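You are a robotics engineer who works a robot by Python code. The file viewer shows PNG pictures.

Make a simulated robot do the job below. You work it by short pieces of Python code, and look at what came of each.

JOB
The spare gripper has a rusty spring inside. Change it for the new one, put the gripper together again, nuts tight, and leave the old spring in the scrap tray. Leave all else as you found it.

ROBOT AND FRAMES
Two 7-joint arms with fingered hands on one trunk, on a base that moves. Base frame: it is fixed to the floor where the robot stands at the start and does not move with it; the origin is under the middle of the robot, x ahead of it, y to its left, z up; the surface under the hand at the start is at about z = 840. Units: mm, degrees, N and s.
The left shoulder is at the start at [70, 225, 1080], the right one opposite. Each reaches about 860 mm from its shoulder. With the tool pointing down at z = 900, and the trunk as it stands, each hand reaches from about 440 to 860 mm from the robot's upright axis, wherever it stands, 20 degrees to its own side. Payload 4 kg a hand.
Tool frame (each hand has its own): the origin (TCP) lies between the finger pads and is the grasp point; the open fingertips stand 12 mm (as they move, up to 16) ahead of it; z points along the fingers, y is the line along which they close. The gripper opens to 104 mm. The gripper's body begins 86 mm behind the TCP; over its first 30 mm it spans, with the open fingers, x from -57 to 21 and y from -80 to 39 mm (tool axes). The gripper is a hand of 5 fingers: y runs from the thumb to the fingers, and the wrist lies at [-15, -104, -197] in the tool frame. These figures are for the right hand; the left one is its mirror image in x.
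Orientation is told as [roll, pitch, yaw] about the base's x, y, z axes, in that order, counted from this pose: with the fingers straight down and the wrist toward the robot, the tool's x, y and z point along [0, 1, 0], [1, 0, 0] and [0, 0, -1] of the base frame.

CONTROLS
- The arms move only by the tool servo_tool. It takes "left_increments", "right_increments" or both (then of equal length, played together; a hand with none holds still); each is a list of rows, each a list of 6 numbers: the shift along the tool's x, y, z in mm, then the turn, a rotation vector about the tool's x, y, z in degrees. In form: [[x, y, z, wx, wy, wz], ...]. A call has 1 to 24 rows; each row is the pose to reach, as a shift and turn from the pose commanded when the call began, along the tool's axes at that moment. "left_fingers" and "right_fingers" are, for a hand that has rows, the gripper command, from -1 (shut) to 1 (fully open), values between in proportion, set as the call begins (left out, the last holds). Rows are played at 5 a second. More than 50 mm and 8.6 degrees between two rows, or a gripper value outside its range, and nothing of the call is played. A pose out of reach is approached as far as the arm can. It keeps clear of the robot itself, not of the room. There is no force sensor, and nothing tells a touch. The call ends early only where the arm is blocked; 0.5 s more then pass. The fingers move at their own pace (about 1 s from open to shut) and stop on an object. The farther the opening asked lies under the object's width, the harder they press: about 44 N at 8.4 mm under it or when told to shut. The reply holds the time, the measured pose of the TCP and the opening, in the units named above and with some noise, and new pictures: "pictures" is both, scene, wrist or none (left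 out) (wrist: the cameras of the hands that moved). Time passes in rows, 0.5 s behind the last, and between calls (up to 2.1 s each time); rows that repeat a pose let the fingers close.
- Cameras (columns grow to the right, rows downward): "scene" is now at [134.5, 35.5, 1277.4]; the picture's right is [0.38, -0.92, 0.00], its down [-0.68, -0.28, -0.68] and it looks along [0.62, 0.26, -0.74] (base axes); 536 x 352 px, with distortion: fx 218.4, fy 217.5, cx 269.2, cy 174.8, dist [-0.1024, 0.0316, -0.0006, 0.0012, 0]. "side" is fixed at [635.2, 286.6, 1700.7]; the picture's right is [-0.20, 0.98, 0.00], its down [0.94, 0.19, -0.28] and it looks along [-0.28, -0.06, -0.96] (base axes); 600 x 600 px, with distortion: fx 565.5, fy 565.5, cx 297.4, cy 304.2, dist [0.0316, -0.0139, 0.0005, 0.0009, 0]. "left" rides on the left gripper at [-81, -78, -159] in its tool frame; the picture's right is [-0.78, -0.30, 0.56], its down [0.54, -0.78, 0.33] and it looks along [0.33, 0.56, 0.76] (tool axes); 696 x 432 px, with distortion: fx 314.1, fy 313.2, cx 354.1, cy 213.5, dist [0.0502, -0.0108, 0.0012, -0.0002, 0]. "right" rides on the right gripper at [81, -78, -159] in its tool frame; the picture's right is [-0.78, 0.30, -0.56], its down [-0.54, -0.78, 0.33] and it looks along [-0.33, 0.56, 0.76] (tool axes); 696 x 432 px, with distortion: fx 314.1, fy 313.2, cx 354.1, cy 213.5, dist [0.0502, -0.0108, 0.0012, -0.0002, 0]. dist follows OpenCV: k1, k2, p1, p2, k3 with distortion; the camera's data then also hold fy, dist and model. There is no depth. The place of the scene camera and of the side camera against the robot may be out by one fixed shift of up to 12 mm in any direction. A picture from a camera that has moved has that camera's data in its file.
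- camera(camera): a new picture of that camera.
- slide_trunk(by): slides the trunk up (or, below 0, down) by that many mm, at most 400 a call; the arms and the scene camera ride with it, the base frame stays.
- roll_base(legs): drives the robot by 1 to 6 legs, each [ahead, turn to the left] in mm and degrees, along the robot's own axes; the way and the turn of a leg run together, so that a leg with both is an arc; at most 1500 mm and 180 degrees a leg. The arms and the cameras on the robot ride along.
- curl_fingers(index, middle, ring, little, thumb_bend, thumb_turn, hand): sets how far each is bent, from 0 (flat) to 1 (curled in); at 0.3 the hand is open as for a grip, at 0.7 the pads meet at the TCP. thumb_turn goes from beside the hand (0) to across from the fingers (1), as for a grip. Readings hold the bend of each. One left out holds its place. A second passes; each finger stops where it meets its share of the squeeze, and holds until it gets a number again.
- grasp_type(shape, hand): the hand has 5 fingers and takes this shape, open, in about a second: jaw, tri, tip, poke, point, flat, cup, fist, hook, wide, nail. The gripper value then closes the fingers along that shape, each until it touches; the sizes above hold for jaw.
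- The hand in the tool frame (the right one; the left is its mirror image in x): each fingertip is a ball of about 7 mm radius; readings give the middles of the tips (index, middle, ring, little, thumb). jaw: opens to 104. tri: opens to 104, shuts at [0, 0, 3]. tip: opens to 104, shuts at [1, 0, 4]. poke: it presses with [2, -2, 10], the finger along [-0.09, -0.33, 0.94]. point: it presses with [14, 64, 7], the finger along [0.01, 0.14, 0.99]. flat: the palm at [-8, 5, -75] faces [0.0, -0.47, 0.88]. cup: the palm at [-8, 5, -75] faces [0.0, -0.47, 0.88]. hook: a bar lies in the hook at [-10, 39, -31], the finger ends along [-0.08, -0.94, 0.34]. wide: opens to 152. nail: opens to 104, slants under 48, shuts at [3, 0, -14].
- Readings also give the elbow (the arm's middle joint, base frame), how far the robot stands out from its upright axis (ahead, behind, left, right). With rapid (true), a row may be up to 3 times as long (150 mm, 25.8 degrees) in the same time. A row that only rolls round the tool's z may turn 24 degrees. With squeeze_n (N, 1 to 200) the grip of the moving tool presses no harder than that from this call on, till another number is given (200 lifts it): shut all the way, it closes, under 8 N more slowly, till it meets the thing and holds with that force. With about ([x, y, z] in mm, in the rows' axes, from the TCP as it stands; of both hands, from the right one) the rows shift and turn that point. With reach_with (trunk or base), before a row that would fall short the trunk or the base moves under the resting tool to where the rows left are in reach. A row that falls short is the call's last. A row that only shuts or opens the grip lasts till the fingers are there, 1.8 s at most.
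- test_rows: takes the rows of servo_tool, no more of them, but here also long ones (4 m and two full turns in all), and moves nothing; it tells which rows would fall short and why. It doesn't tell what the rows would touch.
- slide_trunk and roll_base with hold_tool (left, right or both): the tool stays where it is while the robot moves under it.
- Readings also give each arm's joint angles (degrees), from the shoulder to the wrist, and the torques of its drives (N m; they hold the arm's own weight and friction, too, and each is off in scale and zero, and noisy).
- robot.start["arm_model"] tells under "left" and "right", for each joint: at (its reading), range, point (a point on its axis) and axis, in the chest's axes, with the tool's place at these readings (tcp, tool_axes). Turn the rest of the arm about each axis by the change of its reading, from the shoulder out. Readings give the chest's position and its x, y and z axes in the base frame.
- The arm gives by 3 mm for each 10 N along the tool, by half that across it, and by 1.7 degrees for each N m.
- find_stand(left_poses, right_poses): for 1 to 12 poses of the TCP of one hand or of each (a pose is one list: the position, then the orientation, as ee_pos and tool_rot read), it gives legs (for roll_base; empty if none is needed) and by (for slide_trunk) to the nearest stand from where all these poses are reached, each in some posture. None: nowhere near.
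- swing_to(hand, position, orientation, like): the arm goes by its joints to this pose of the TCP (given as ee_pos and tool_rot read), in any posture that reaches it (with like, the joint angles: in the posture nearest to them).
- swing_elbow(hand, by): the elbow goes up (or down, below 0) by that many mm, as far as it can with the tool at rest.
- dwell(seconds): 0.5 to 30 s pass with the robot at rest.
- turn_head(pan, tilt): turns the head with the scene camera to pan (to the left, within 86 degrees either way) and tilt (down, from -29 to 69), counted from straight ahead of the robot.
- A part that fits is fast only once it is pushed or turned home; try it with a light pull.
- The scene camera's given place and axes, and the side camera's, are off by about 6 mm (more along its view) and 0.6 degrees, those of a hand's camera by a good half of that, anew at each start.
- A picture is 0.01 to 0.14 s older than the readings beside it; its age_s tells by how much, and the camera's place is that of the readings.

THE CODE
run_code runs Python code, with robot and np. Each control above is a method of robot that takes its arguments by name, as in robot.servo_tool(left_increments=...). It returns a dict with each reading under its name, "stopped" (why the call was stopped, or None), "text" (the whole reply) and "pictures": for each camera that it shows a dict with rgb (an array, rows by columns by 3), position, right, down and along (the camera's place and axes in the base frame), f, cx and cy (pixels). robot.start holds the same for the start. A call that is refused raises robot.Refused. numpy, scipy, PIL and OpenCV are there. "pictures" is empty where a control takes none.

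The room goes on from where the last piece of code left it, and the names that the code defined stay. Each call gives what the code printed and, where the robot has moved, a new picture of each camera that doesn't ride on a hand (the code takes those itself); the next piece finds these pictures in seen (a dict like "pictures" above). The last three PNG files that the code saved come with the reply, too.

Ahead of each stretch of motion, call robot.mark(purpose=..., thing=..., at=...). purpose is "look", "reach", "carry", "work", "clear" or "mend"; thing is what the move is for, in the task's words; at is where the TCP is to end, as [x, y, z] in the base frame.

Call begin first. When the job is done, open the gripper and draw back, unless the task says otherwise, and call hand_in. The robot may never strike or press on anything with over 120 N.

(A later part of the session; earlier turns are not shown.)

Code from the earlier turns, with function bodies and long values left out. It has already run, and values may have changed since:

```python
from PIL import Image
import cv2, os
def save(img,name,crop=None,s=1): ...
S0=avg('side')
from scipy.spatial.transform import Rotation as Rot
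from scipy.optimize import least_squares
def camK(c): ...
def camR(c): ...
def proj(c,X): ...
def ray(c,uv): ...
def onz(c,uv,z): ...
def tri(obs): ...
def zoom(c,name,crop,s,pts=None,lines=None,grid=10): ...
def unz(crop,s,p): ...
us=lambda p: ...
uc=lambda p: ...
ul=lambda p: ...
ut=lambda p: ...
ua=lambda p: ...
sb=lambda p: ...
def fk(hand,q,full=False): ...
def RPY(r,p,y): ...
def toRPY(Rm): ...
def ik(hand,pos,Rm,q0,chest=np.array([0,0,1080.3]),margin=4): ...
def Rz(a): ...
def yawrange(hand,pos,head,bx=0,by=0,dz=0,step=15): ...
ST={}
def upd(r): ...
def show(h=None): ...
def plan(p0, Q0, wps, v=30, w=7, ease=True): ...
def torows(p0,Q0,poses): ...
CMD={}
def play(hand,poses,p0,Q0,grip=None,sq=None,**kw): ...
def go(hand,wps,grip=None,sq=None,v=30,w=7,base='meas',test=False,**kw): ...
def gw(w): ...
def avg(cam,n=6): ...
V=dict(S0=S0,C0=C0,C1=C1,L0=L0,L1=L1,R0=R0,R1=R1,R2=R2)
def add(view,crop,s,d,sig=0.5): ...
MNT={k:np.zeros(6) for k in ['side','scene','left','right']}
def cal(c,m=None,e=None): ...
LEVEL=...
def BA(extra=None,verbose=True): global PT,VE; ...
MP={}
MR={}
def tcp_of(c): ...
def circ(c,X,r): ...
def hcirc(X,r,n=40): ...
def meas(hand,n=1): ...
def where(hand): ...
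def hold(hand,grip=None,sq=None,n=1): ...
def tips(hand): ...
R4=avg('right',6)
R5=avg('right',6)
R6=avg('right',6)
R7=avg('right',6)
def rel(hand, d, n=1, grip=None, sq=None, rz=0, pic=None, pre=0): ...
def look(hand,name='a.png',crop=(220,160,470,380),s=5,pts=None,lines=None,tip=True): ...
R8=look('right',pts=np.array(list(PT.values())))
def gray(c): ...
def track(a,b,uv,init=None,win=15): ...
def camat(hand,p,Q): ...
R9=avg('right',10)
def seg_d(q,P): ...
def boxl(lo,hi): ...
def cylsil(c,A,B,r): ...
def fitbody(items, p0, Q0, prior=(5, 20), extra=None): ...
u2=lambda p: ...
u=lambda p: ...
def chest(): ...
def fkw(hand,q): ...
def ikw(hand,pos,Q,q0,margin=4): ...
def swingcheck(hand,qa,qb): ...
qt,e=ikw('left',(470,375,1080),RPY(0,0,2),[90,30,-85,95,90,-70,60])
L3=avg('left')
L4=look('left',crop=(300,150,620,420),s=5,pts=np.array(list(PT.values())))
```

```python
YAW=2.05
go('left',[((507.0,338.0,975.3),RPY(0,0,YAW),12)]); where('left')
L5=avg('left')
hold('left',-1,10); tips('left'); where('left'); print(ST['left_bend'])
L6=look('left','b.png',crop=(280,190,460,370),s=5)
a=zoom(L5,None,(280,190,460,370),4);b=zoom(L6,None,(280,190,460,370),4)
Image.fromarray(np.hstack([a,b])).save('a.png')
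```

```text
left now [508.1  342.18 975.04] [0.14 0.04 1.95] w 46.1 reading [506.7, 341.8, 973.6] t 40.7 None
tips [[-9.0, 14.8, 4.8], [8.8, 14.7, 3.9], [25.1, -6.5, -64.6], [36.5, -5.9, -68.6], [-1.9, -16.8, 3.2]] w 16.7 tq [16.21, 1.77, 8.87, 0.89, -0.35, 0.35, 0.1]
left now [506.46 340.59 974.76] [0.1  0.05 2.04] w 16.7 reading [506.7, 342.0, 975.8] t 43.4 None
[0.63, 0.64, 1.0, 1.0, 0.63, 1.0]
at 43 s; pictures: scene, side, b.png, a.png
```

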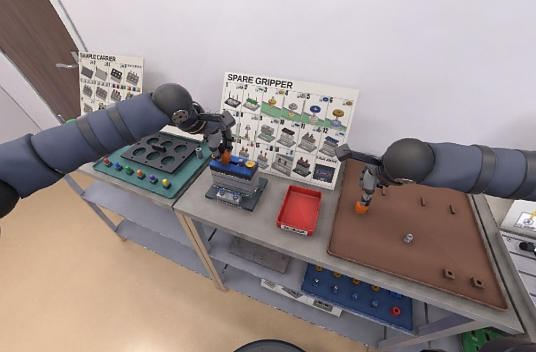

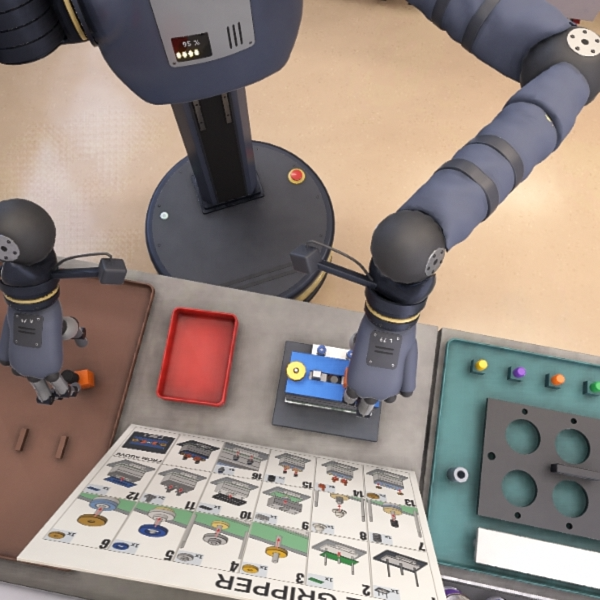

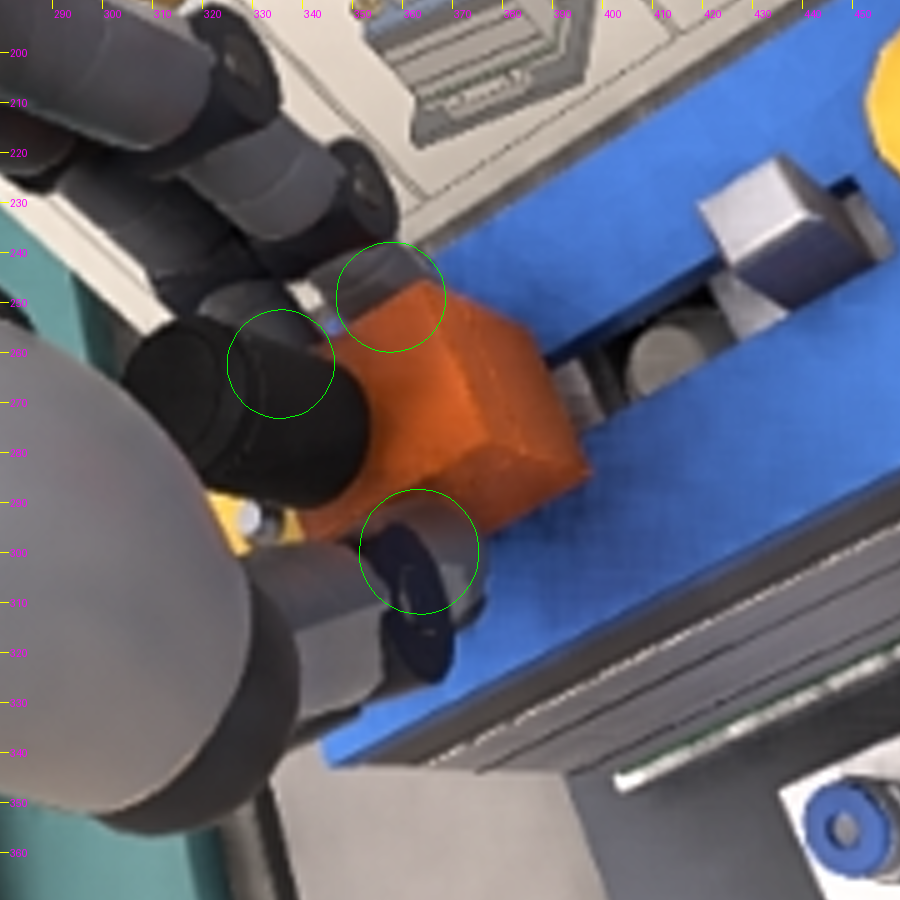

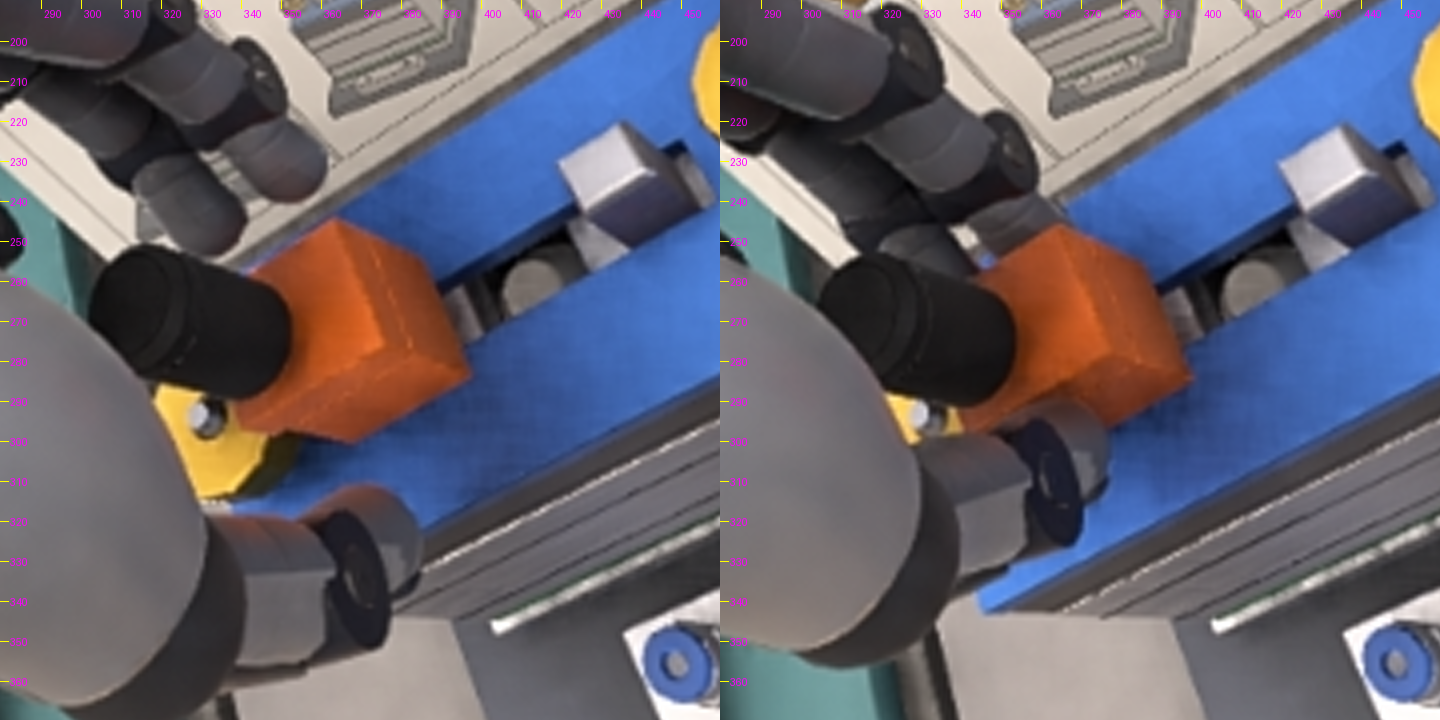

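```python
from scipy.ndimage import map_coordinates, gaussian_filter
AC=np.array([508.1,311.2,0.]); AQ=Rz(YAW)
def A2W(v): return AC+np.array(v,float)@AQ.T
def W2A(v): return (np.array(v,float)-AC)@AQ
for k in PT:
    if k[:3] in('blu','bas','whi','ped','stu','peg','fit'): print(k,W2A(PT[k]))
def hit_box(o,X,lo,hi):
    o=W2A(o);X=W2A(X);d=X-o
    with np.errstate(divide='ignore',invalid='ignore'):
        t1=(np.array(lo)-o)/d;t2=(np.array(hi)-o)/d
    tn=np.minimum(t1,t2).max(1);tf=np.maximum(t1,t2).min(1)
    return (tn<tf)&(tn<0.99)&(tf>0)
HM={'right':np.array([(696,432),(545,432),(505,395),(462,335),(385,375),(320,362),(305,330),(315,290),(325,240),(340,195),(375,170),(440,160),(530,200),(625,290),(696,285)]),
    'left':np.array([(0,432),(150,432),(195,395),(235,335),(320,380),(385,362),(395,330),(385,290),(375,240),(358,195),(325,168),(255,152),(165,200),(70,290),(0,285)])}
def edgepts(c,X,T,rng,pol=None):
    uv=proj(c,X);t=proj(c,X+T*.5)-uv;t/=np.linalg.norm(t,axis=1)[:,None];n=np.c_[-t[:,1],t[:,0]]
    s=np.arange(-rng-1,rng+1.01,.25);img=c['rgb'].astype(np.float32)
    prof=0
    for o in(-1,0,1):
        P=uv[:,None]+n[:,None]*s[None,:,None]+t[:,None]*o
        prof=prof+np.stack([map_coordinates(img[...,k],[P[...,1],P[...,0]],order=1,mode='nearest') for k in range(3)],-1)/3
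    g=gaussian_filter(prof,(0,2.4,0),order=(0,1,0))*4;m=np.linalg.norm(g,axis=2)[:,4:-4];s=s[4:-4]
    i=m.argmax(1);ok=(i>0)&(i<len(s)-1);i=np.clip(i,1,len(s)-2);ar=np.arange(len(i))
    a,b,d=m[ar,i-1],m[ar,i],m[ar,i+1];off=s[i]+.25*.5*(a-d)/(a-2*b+d-1e-9)
    return uv+n*off[:,None],n,b,ok
def sample(segs,step=3,trim=2):
    X=[];T=[];I=[]
    for j,(a,b) in enumerate(segs):
        a=np.array(a,float);b=np.array(b,float);L=np.linalg.norm(b-a);t=(b-a)/L
        for s in (np.arange(trim,L-trim+1e-6,step) if L>2*trim else [L/2]): X.append(a+t*s);T.append(t);I.append(j)
    return np.array(X),np.array(T),np.array(I)
def loop(ks): return [(PT[ks[i]],PT[ks[(i+1)%len(ks)]]) for i in range(len(ks))]
STACK=True
def static_edges():
    s=loop(['whiteFL','whiteFR','whiteBR','whiteBL'])+loop(['baseFL','baseFR','baseBR','baseBL'])[1:]
    if STACK: s+=loop(['blueFL','blueFR','blueBR','blueBL'])
    return s
def pnp(im,name=None,crop=None,s=4,init=None,segs=None,occ=None,quiet=False):
    c0=cal(im);X,T,I=sample(segs or static_edges());hand=im['cam']
    vis=np.ones(len(X),bool)
    bx=[((-28,-62,862),(28,62,949))] if STACK else []
    for lo,hi in bx+(occ or []): vis&=~hit_box(c0['position'],X,lo,hi)
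    uv=proj(c0,X);H,W=im['rgb'].shape[:2]
    vis&=(uv[:,0]>5)&(uv[:,0]<W-6)&(uv[:,1]>5)&(uv[:,1]<H-6)
    if hand in HM: vis&=np.array([cv2.pointPolygonTest(HM[hand].astype(np.float32),(float(a),float(b)),False)<0 for a,b in uv])
    X,T=X[vis],T[vis];piv=A2W((0,0,950))
    def cam(x):
        d=dict(c0);Rr=Rot.from_rotvec(np.radians(x[3:])).as_matrix();d['position']=c0['position']+x[:3];d['right'],d['down'],d['along']=camR(c0)@Rr.T;return d
    x=np.zeros(6);pr=np.array([1.3,1.3,1.3,.15,.15,.15])
    for rng in (4,2.5,1.5,1.25):
        q,n,m,ok=edgepts(cam(x),X,T,rng);ok&=m>6
        f=lambda x:np.r_[((proj(cam(x),X[ok])-q[ok])*n[ok]).sum(1)/(.8 if rng<2 else 1.2)*.6,x/pr*.6]
        sol=least_squares(f,x,loss='cauchy',f_scale=.5 if rng<2 else 1);x=sol.x
    c=cam(x);res=((proj(c,X[ok])-q[ok])*n[ok]).sum(1)
    if not quiet: print('pnp',hand,'n',ok.sum(),'med|res|',np.round(np.median(abs(res)),2),'d',x)
    if name:
        if crop is None: u=proj(c,X);crop=(*(u.min(0)-15),*(u.max(0)+15))
        zoom(c,name,crop,s,lines=[np.array(e) for e in (segs or static_edges())])
    c['fit']=True
    return c
def tcp_cal(c):
    # TCP from a calibrated camera pose
    h=c['cam'];m=MNT[h];Rn=camR(c).T@Rot.from_rotvec(np.radians(m[3:])).as_matrix().T;p=c['position']-Rn@m[:3];Q=Rn@MR[h].T
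    return p-Q@MP[h],Q
for im in (L4,L5,L6,R4,R5,R6,R7,R8):
    c=pnp(im);p,Q=tcp_cal(c);print('   ',p,toRPY(Q))
c=pnp(L6,'a.png');c=pnp(R8,'b.png')
```

```text
studL [ -0.06  52.07 966.26]
studR [ -0.18 -51.97 966.26]
blueFL [-28.06  61.88 949.66]
blueFR [-27.62 -62.   949.75]
blueBL [ 28.1   62.12 949.74]
blueBR [ 27.98 -62.09 949.76]
baseFL [-63.82  77.29 850.04]
baseFR [-63.6  -77.69 850.03]
baseBL [ 63.82  77.48 850.11]
baseBR [ 63.91 -77.65 850.09]
fitL [-51.33  22.04 885.03]
fitR [-51.3  -21.98 885.  ]
whiteFL [-62.34  36.02 865.5 ]
whiteFR [-62.25 -36.05 865.55]
pedBL [ 30.03  63.88 861.89]
whiteBL [-40.15  36.04 865.5 ]
whiteBR [-40.38 -36.2  865.51]
pedFL [-30.33  63.78 861.86]
pedFR [-30.06 -63.88 861.91]
pegR_iB [  5.01 -18.81 966.2 ]
pegR_oB [  5.16 -29.93 966.2 ]
pegR_oF [ -3.53 -30.59 966.23]
pegR_iF [ -3.84 -19.14 966.21]
pnp left n 194 med|res| 0.17 d [ 0.6   2.51 -1.33 -0.33  0.04  0.07]
    [ 508.1   338.12 1002.01] [-0.16  0.09  2.14]
pnp left n 186 med|res| 0.22 d [-0.61 -1.69 -2.09  0.18  0.04  0.28]
    [506.96 341.36 973.19] [0.32 0.07 2.23]
pnp left n 186 med|res| 0.19 d [ 0.79  0.01 -1.17  0.17  0.04  0.17]
    [506.86 341.28 973.81] [0.27 0.09 2.21]
pnp right n 162 med|res| 0.17 d [-0.23  0.54 -1.41  0.24  0.08 -0.09]
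    [510.4  287.02 963.91] [0.5  0.34 1.9 ]
pnp right n 162 med|res| 0.2 d [ 0.46 -0.47 -0.48  0.39  0.05  0.  ]
    [509.74 286.98 965.48] [0.5  0.3  1.86]
pnp right n 161 med|res| 0.16 d [ 0.14 -0.51 -2.53  0.09  0.11  0.08]
    [509.04 287.15 963.8 ] [0.38 0.25 2.05]
pnp right n 156 med|res| 0.12 d [-0.   -1.02 -1.97  0.21  0.05  0.03]
    [508.73 287.1  964.43] [0.43 0.2  1.91]
pnp right n 168 med|res| 0.15 d [ 0.2  -1.91 -0.66  0.42 -0.   -0.07]
    [508.82 286.76 969.5 ] [0.38 0.35 1.91]
pnp left n 186 med|res| 0.19 d [ 0.79  0.01 -1.17  0.17  0.04  0.17]
pnp right n 168 med|res| 0.15 d [ 0.2  -1.91 -0.66  0.42 -0.   -0.07]
at 43 s; pictures: a.png, b.png
```

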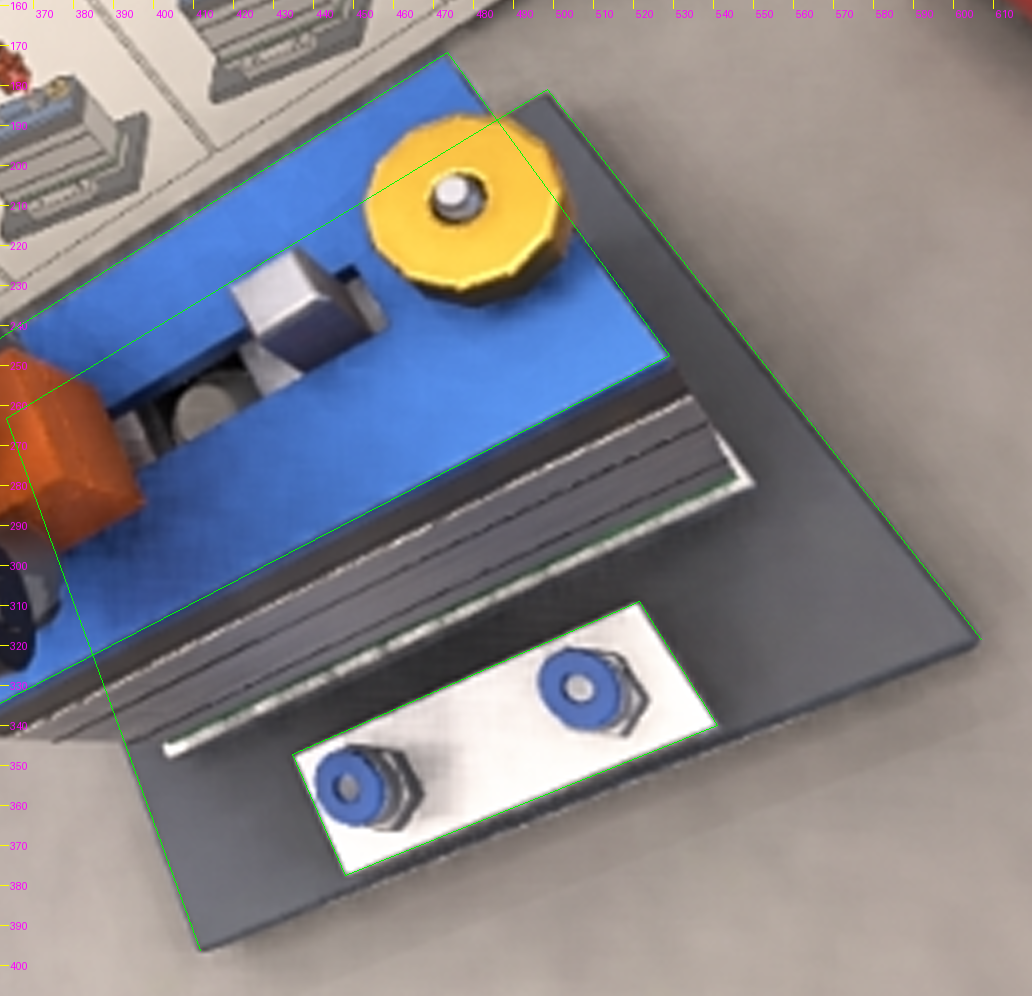

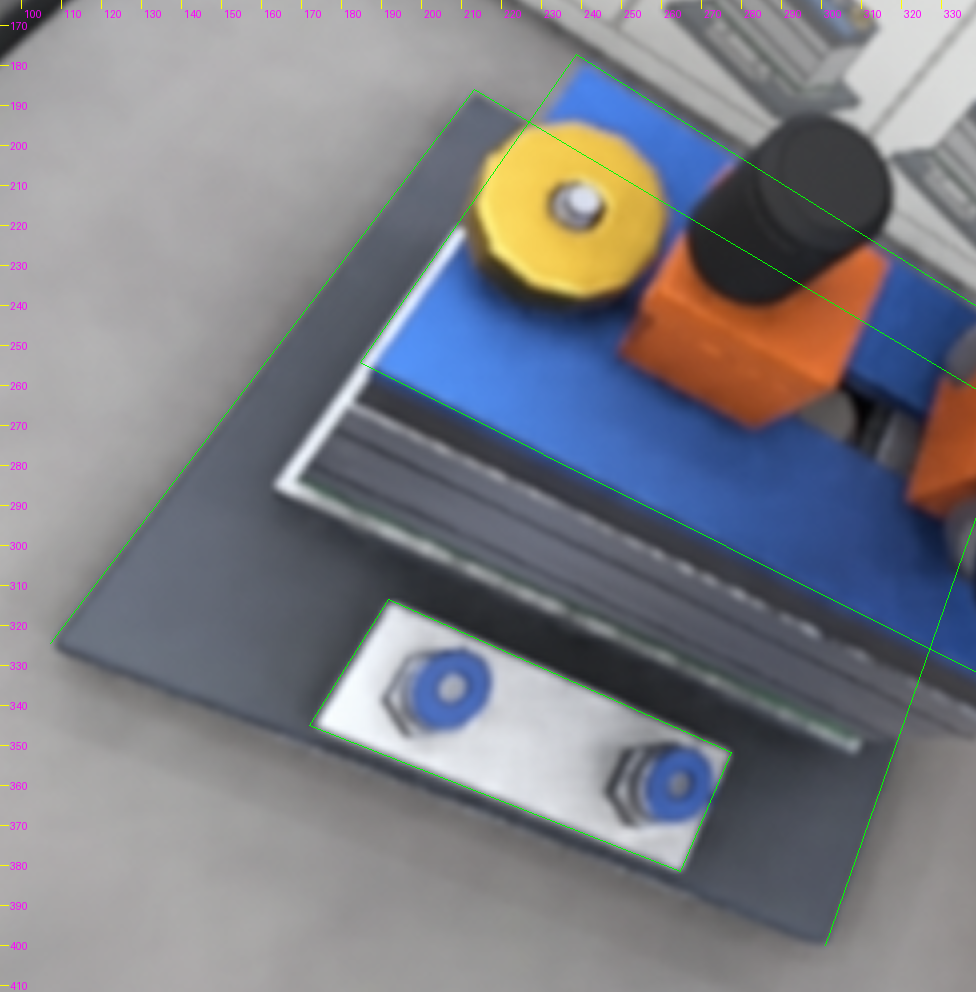

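```python
for k,(x,y,z) in dict(studL=(0,52,966.3),studR=(0,-52,966.3),blueFL=(-28,62,949.7),blueFR=(-28,-62,949.7),blueBL=(28,62,949.7),blueBR=(28,-62,949.7),baseFL=(-63.8,77.5,850.1),baseFR=(-63.8,-77.5,850.1),baseBL=(63.8,77.5,850.1),baseBR=(63.8,-77.5,850.1),whiteFL=(-62.3,36.1,865.5),whiteFR=(-62.3,-36.1,865.5),whiteBL=(-40.2,36.1,865.5),whiteBR=(-40.2,-36.1,865.5),pedFL=(-30.1,63.9,861.9),pedFR=(-30.1,-63.9,861.9),pedBL=(30.1,63.9,861.9),pedBR=(30.1,-63.9,861.9)).items(): PT[k]=A2W((x,y,z))
EST={}
def sync(hand,im=None,**kw):
    im=im or avg(hand,5);c=pnp(im,**kw);p,Q=tcp_cal(c);EST[hand]=(p,Q);print('  sync',hand,p,toRPY(Q),'asm',W2A(p));return c
def mv(hand,wps,grip=None,sq=None,v=35,w=7.5,test=False,tail=0,**kw):
    p0,Q0=EST[hand];poses=plan(p0,Q0,wps,v,w);poses+=[poses[-1]]*tail
    if test:
        r=robot.test_rows(**{hand+'_increments':torows(p0,Q0,poses[:24])}); print(len(poses),r['text']); return 'every row' in r['text']
    r=play(hand,poses,p0,Q0,grip,sq,**kw);EST[hand]=CMD[hand]
    pm,Qm=meas(hand);pr=np.array(ST[hand+'_ee_pos'])
    print(hand,'est',EST[hand][0],toRPY(EST[hand][1]),'meas-est',(pm+pr)/2-EST[hand][0],toRPY(Qm)-toRPY(EST[hand][1]),'w',ST[hand+'_grip_width'],'t',ST['time_s'])
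    return r
def up(hand,dz,v=10,**kw):
    p,Q=EST[hand];return mv(hand,[(p+[0,0,dz],Q,v)],**kw)
cL6=sync('left',L6);P_orL=EST['left']
robot.mark(purpose='work',thing='left orange finger',at=[507,341,1015])
p,Q=EST['left']
mv('left',[(p+[0,0,9],Q,3),(p+[0,0,24],Q,5),(p+[0,0,42],Q,9)]);tips('left')
L7=avg('left')
a=zoom(L6,None,(280,190,460,370),4);b=zoom(L7,None,(280,190,460,370),4)
Image.fromarray(np.hstack([a,b])).save('a.png');cL7=sync('left',L7)
```

```text
pnp left n 188 med|res| 0.24 d [ 0.16 -0.18 -1.31  0.25 -0.09  0.14]
  sync left [506.63 341.26 973.96] [ 0.34 -0.05  2.18] asm [ -0.39  30.1  973.96]
left est [ 506.63  341.26 1015.96] [ 0.34 -0.05  2.18] meas-est [-0.24 -1.26  3.41] [-0.09  0.08 -0.06] w 16.6 t 45.5
tips [[-7.5, 14.6, 3.7], [8.8, 14.7, 3.9], [24.5, -4.7, -64.2], [37.1, -5.5, -69.1], [0.0, -18.5, 2.7]] w 16.6 tq [15.63, -0.24, 8.9, 0.05, -0.5, 0.81, 0.13]
pnp left n 197 med|res| 0.22 d [-0.41 -2.33 -1.78  0.4  -0.06  0.07]
  sync left [ 505.91  338.58 1018.14] [ 0.65 -0.04  2.19] asm [  -1.2    27.44 1018.14]
at 45 s; pictures: scene, side, a.png
```

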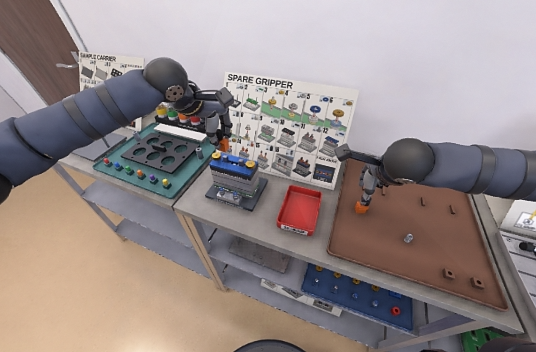

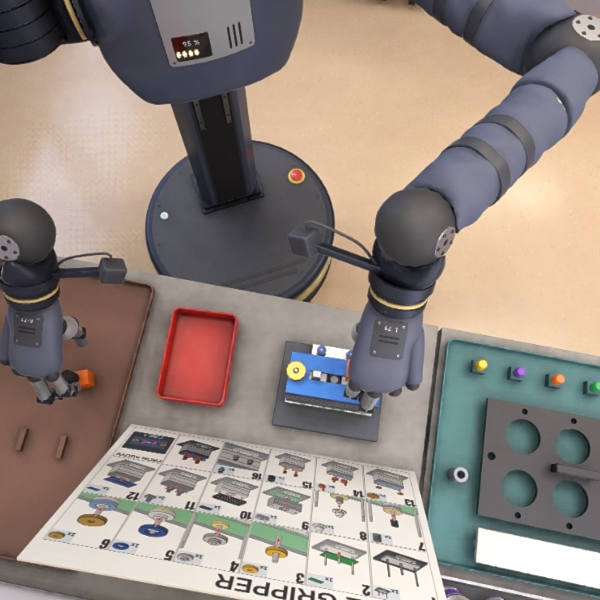

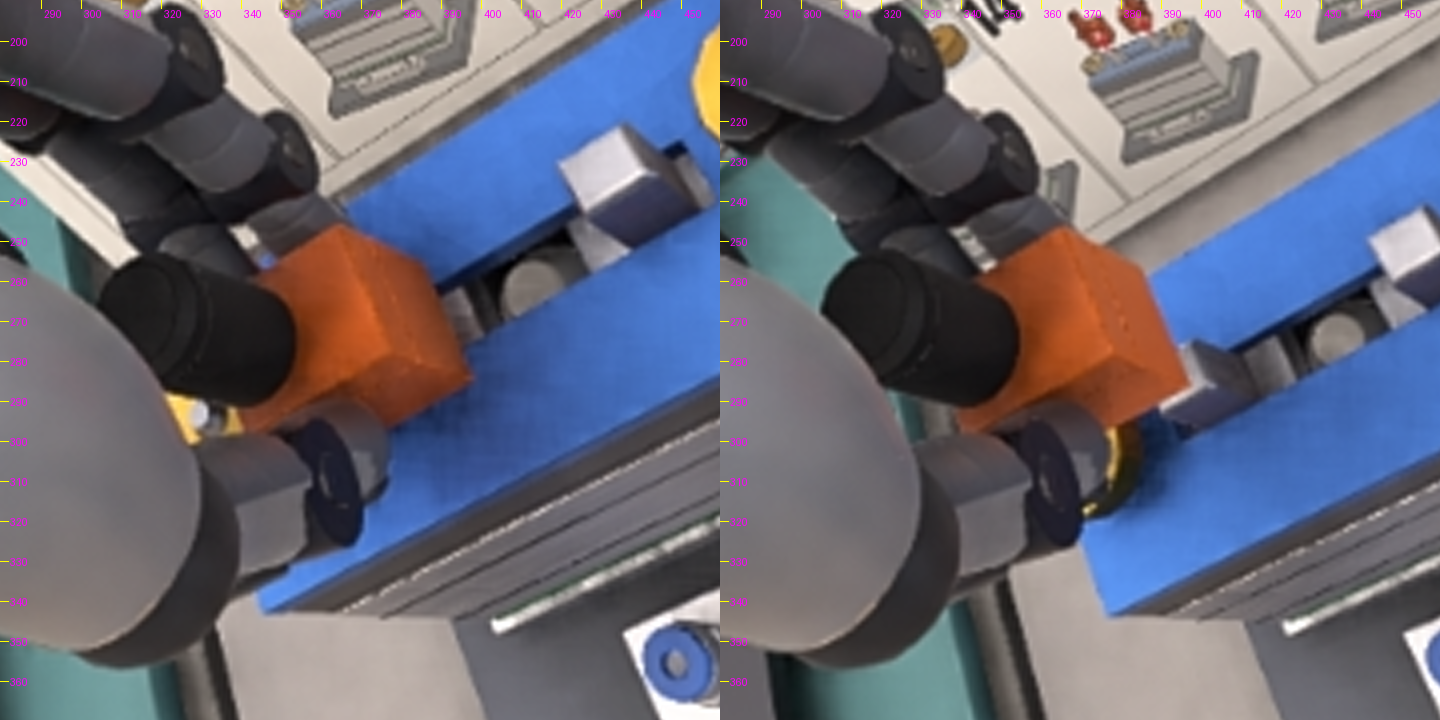

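```python
cS=cal(S0)
for uv in [(441,330),(432,400),(425,460),(415,471),(380,315)]: print(uv,onz(cS,np.array(uv,float),840))
```

```text
(441, 330) [381.44 465.12 840.  ]
(432, 400) [492.21 464.74 840.  ]
(425, 460) [580.55 465.3  840.  ]
(415, 471) [598.63 453.03 840.  ]
(380, 315) [375.83 368.2  840.  ]
at 45 s; pictures: none, as the robot has not moved
```

```python
robot.mark(purpose='carry',thing='left orange finger',at=[535,436,863])
Qd=RPY(0,0,YAW)
wps=[((520,400,1010),Qd,35),((533,433,960),Qd,35),((535,436,880),Qd,30),((535,436,868),Qd,6),((535,436,863.5),Qd,2.5)]
if mv('left',wps,test=True):
    mv('left',wps);tips('left')
    L8=avg('left')
    a=zoom(L7,None,(280,190,460,370),4);b=zoom(L8,None,(280,190,460,370),4)
    Image.fromarray(np.hstack([a,b])).save('a.png')
```

```text
11 every row is in reach
left fingertips at the last pose, as now bent (base frame): [[551.0, 429.0, 858.0], [551.0, 446.0, 858.0], [530.0, 462.0, 927.0], [529.0, 474.0, 932.0], [518.0, 436.0, 859.0]]
left est [535.  436.  863.5] [0.   0.   2.05] meas-est [ 0.53 -0.31 -1.04] [-0.45  0.41 -0.05] w 16.6 t 48.1
tips [[-7.5, 14.6, 3.7], [8.8, 14.7, 3.9], [24.5, -4.7, -64.2], [37.1, -5.5, -69.1], [0.3, -17.4, 3.3]] w 16.6 tq [17.56, 0.25, 8.9, 1.67, -0.16, 0.9, 0.14]
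at 48 s; pictures: scene, side, a.png
```

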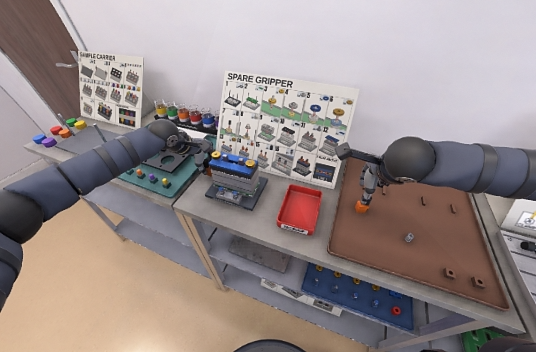

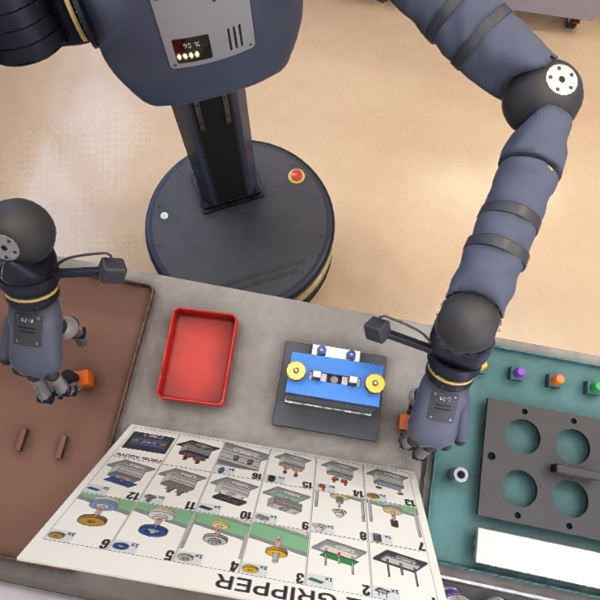

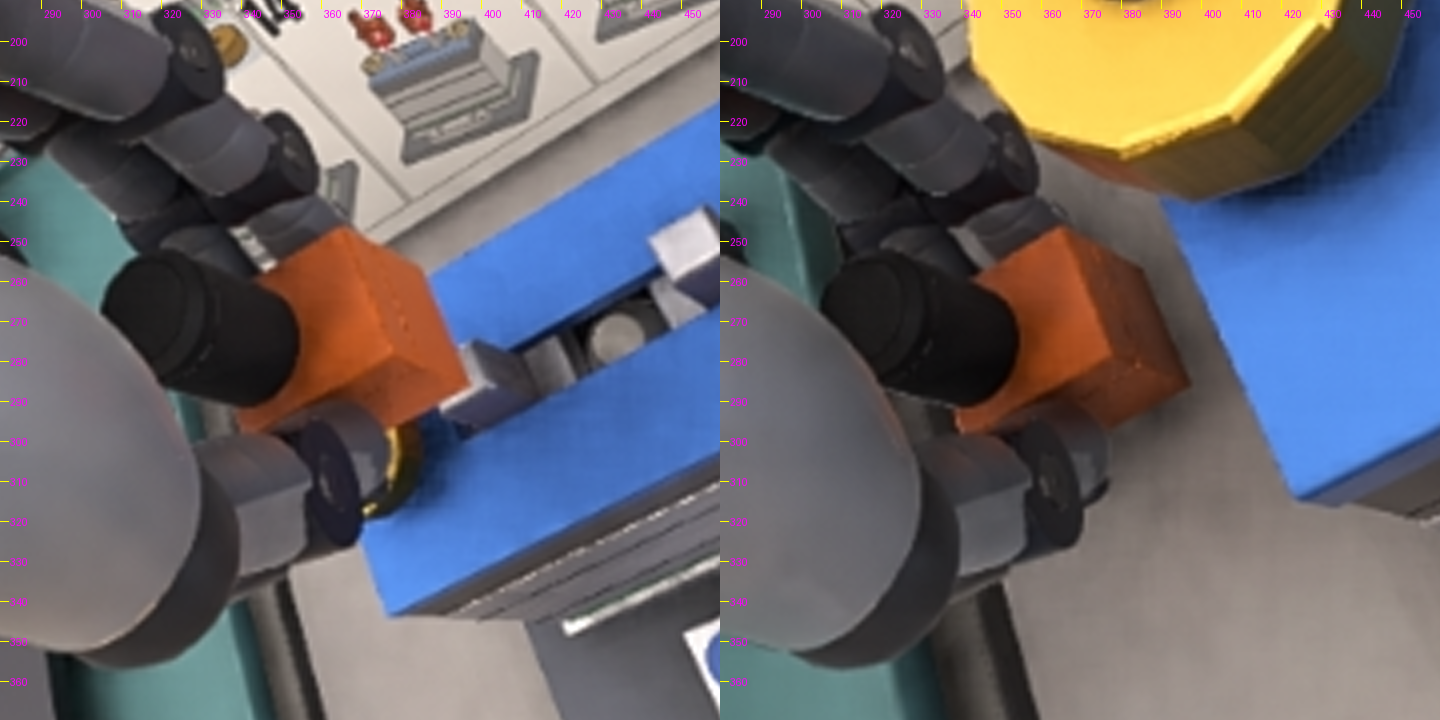

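```python
up('left',-2,v=2);tips('left')
L9=avg('left')
robot.mark(purpose='clear',thing='left orange finger',at=[530,430,990])
hold('left',gw(44));tips('left')
L10=avg('left');P_orL_tab=EST['left']
a=zoom(L9,None,(280,190,460,370),4);b=zoom(L10,None,(280,190,460,370),4)
Image.fromarray(np.hstack([a,b])).save('a.png')
save(L10['rgb'],'b.png',None,2)
```

```text
left est [535.  436.  861.5] [0.   0.   2.05] meas-est [1.2  0.29 0.32] [-0.45  0.33 -0.06] w 16.6 t 48.5
tips [[-7.9, 14.1, 4.1], [8.8, 14.7, 3.9], [24.5, -4.7, -64.2], [37.1, -5.5, -69.1], [0.3, -17.4, 3.3]] w 16.6 tq [16.09, 0.63, 8.29, 1.73, -0.11, 0.76, 0.07]
tips [[-8.5, 29.3, 3.8], [8.9, 28.6, 4.0], [25.2, -7.0, -56.4], [35.7, -7.9, -61.6], [-0.2, -30.2, 2.4]] w 43.6 tq [17.43, 1.3, 8.81, 2.03, -0.2, 0.81, 0.13]
at 50 s; pictures: scene, side, a.png, b.png
```

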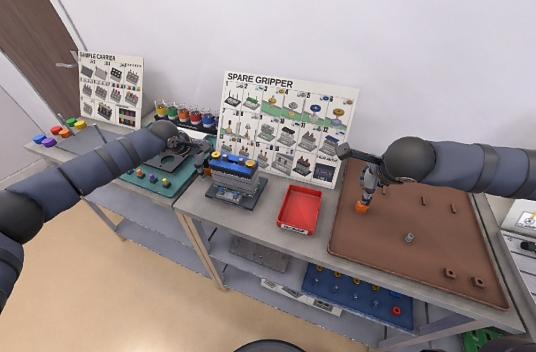

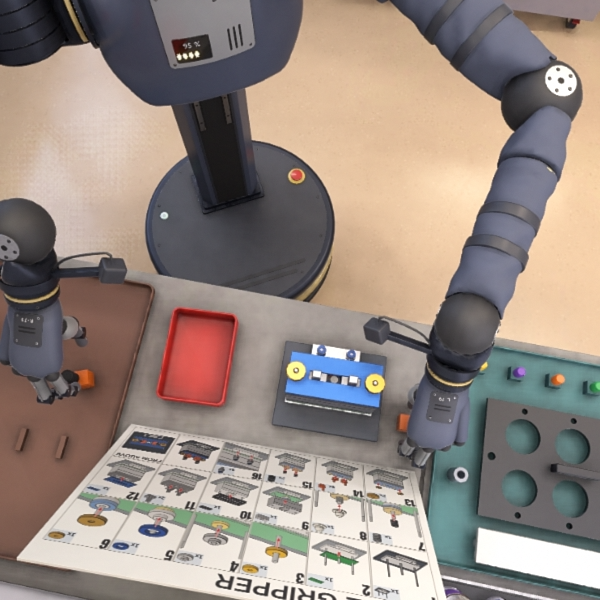

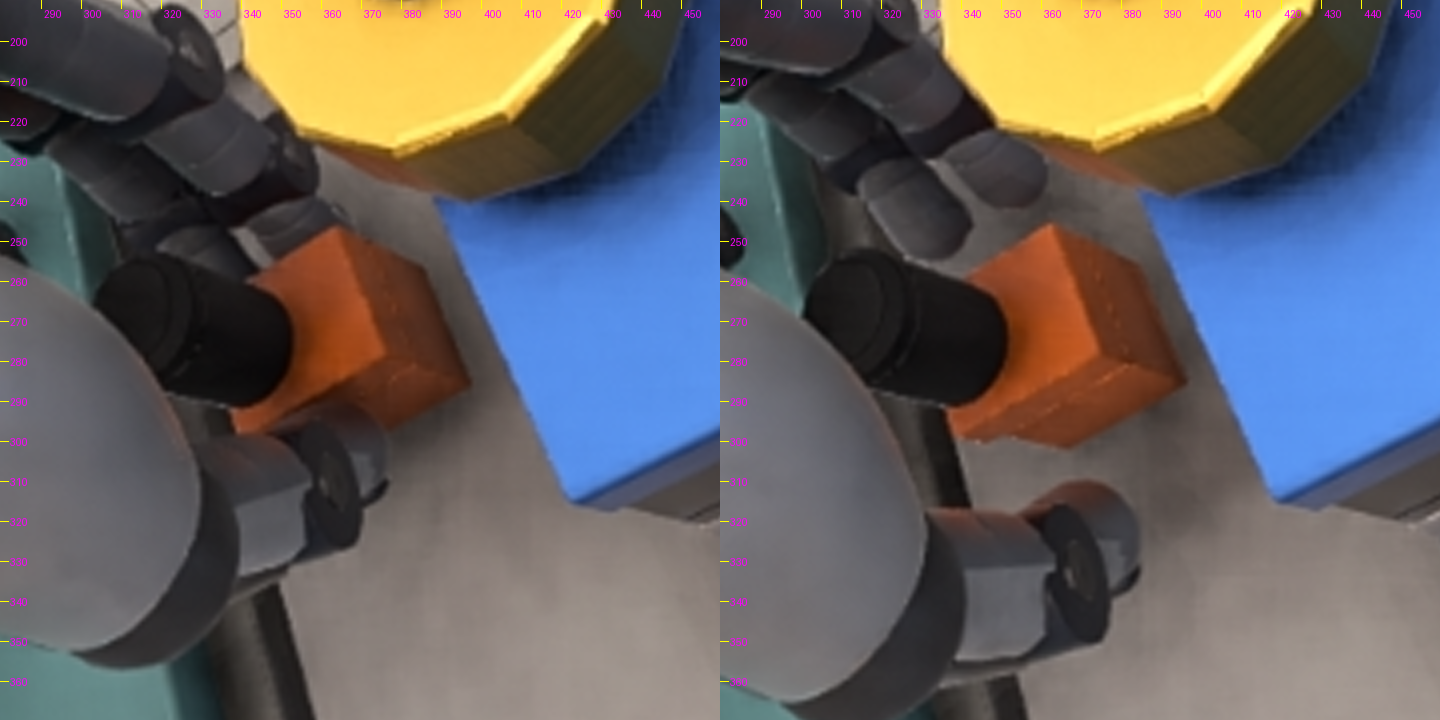

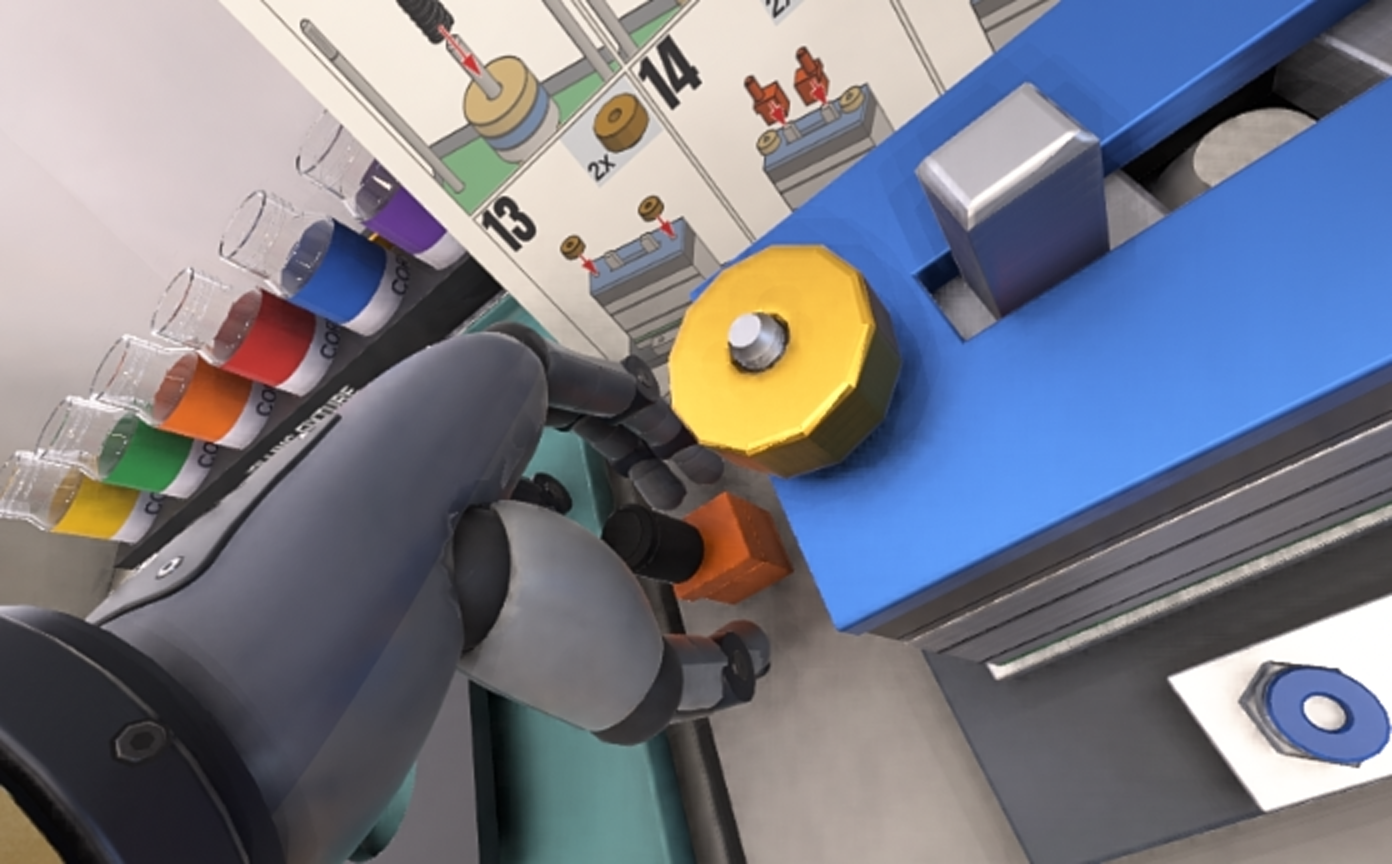

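```python
cL10=pnp(L10)
def ngon(C,r,a0,n=12):
    t=np.radians(a0+np.arange(n+1)*360/n);return np.array(C)+r*np.c_[np.cos(t),np.sin(t),0*t]
u=lambda p:unz((0,0),2,p)
top=[(747,454),(803,438),(849,396),(873,328)];bot=[(779,478),(830,466),(873,432),(899,372)]
def f(x):
    C=PT['studL'][:2]+x[4:6];r=[]
    for i,(a,b) in enumerate(zip(top,bot)):
        t=np.radians(x[0]+30*i);e=np.array([np.cos(t),np.sin(t)])*x[1]
        r+=list(proj(cL10,[*(C+e),x[2]])[0]-u(a))+list(proj(cL10,[*(C+e),x[3]])[0]-u(b))
    return np.r_[r,x[4:6]/.3]
s=least_squares(f,[170,13,962,950,0,0]);print(s.x,s.fun.round(1))
x=s.x
zoom(cL10,'a.png',(320,30,580,260),5,lines=[ngon([*PT['studL'][:2],x[2]],x[1],x[0]),ngon([*PT['studL'][:2],x[3]],x[1],x[0]),hcirc(PT['studL'],1.8),hcirc([*PT['studL'][:2],x[2]],3.4)]+[A2W(L) for L in boxl((-5,18,949.7),(5,30,965.2))]+[A2W(L) for L in boxl((-28,-62,946.7),(28,62,949.7))])
```

```text
pnp left n 76 med|res| 0.14 d [ 0.55  0.22 -0.78 -0.11 -0.26  0.  ]
[148.42  12.84 962.57 953.8   -0.09   0.26] [-2.   0.4  0.6 -0.4 -1.8  0.8  1.5 -0.7 -0.2 -0.5  2.6 -3.6 -0.2  3.8  0.3 -0.7 -0.3  0.9]
at 50 s; pictures: a.png
```

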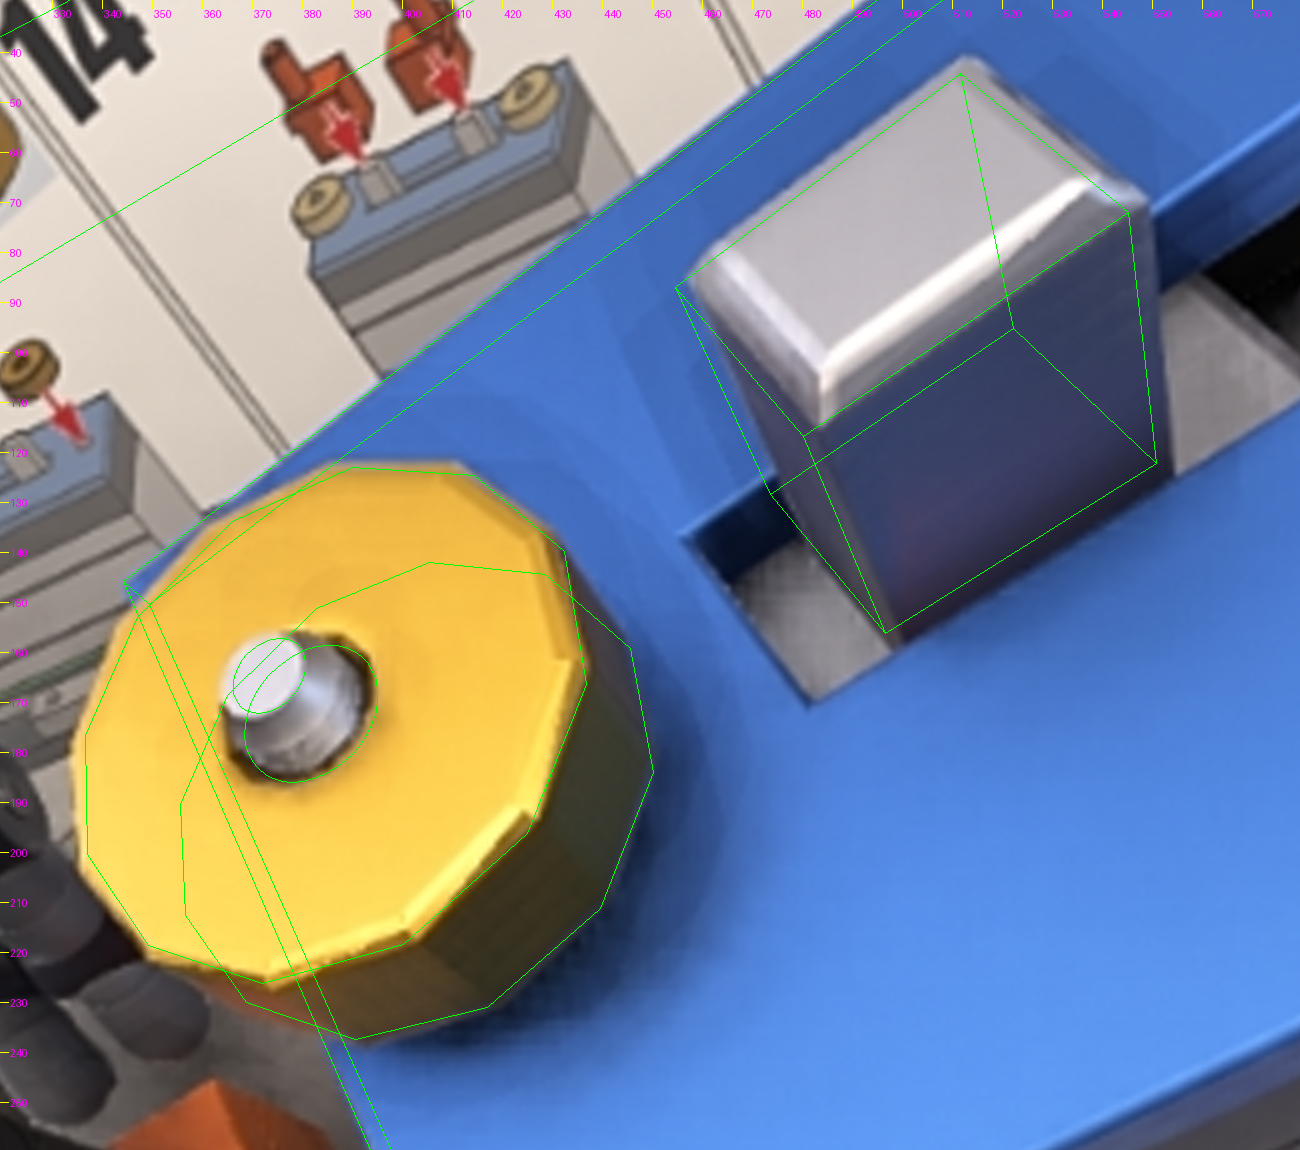

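```python
SL=PT['studL'][:2].copy();SR=PT['studR'][:2].copy()
robot.mark(purpose='reach',thing='left nut',at=[*map(float,SL),962.5])
p,Q=EST['left']
wps=[(p+[0,0,20],Q,20),(p+[0,0,75],Q,30),((528,420,985),RPY(0,0,-8),35),((*SL,992),RPY(0,0,-23),28),((*SL,980),RPY(0,0,-23),8)]
if mv('left',wps,test=True):
    mv('left',wps)
    L11=avg('left');c=sync('left',L11,name='a.png');show('left')
```

```text
10 every row is in reach
left fingertips at the last pose, as now bent (base frame): [[531.0, 346.0, 975.0], [537.0, 362.0, 975.0], [511.0, 391.0, 1035.0], [514.0, 402.0, 1041.0], [480.0, 377.0, 976.0]]
left est [506.24 363.17 980.  ] [  0.   0. -23.] meas-est [ 0.33  2.63 -2.62] [-0.58  0.1  -0.38] w 43.6 t 52.3
pnp left n 175 med|res| 0.26 d [-0.17 -0.8  -1.32  0.03 -0.05 -0.01]
  sync left [506.59 364.66 976.45] [ -0.53   0.07 -23.39] asm [  0.41  53.48 976.45]
left pos [506.5, 366.2, 977.1] rot [-0.5, 0.1, -23.4] w 43.6 tri q [85.5, 31.5, -77.5, 82.6, 87.4, -62.7, -3.3]
t 52.3 stopped None
at 52 s; pictures: scene, side, a.png
```

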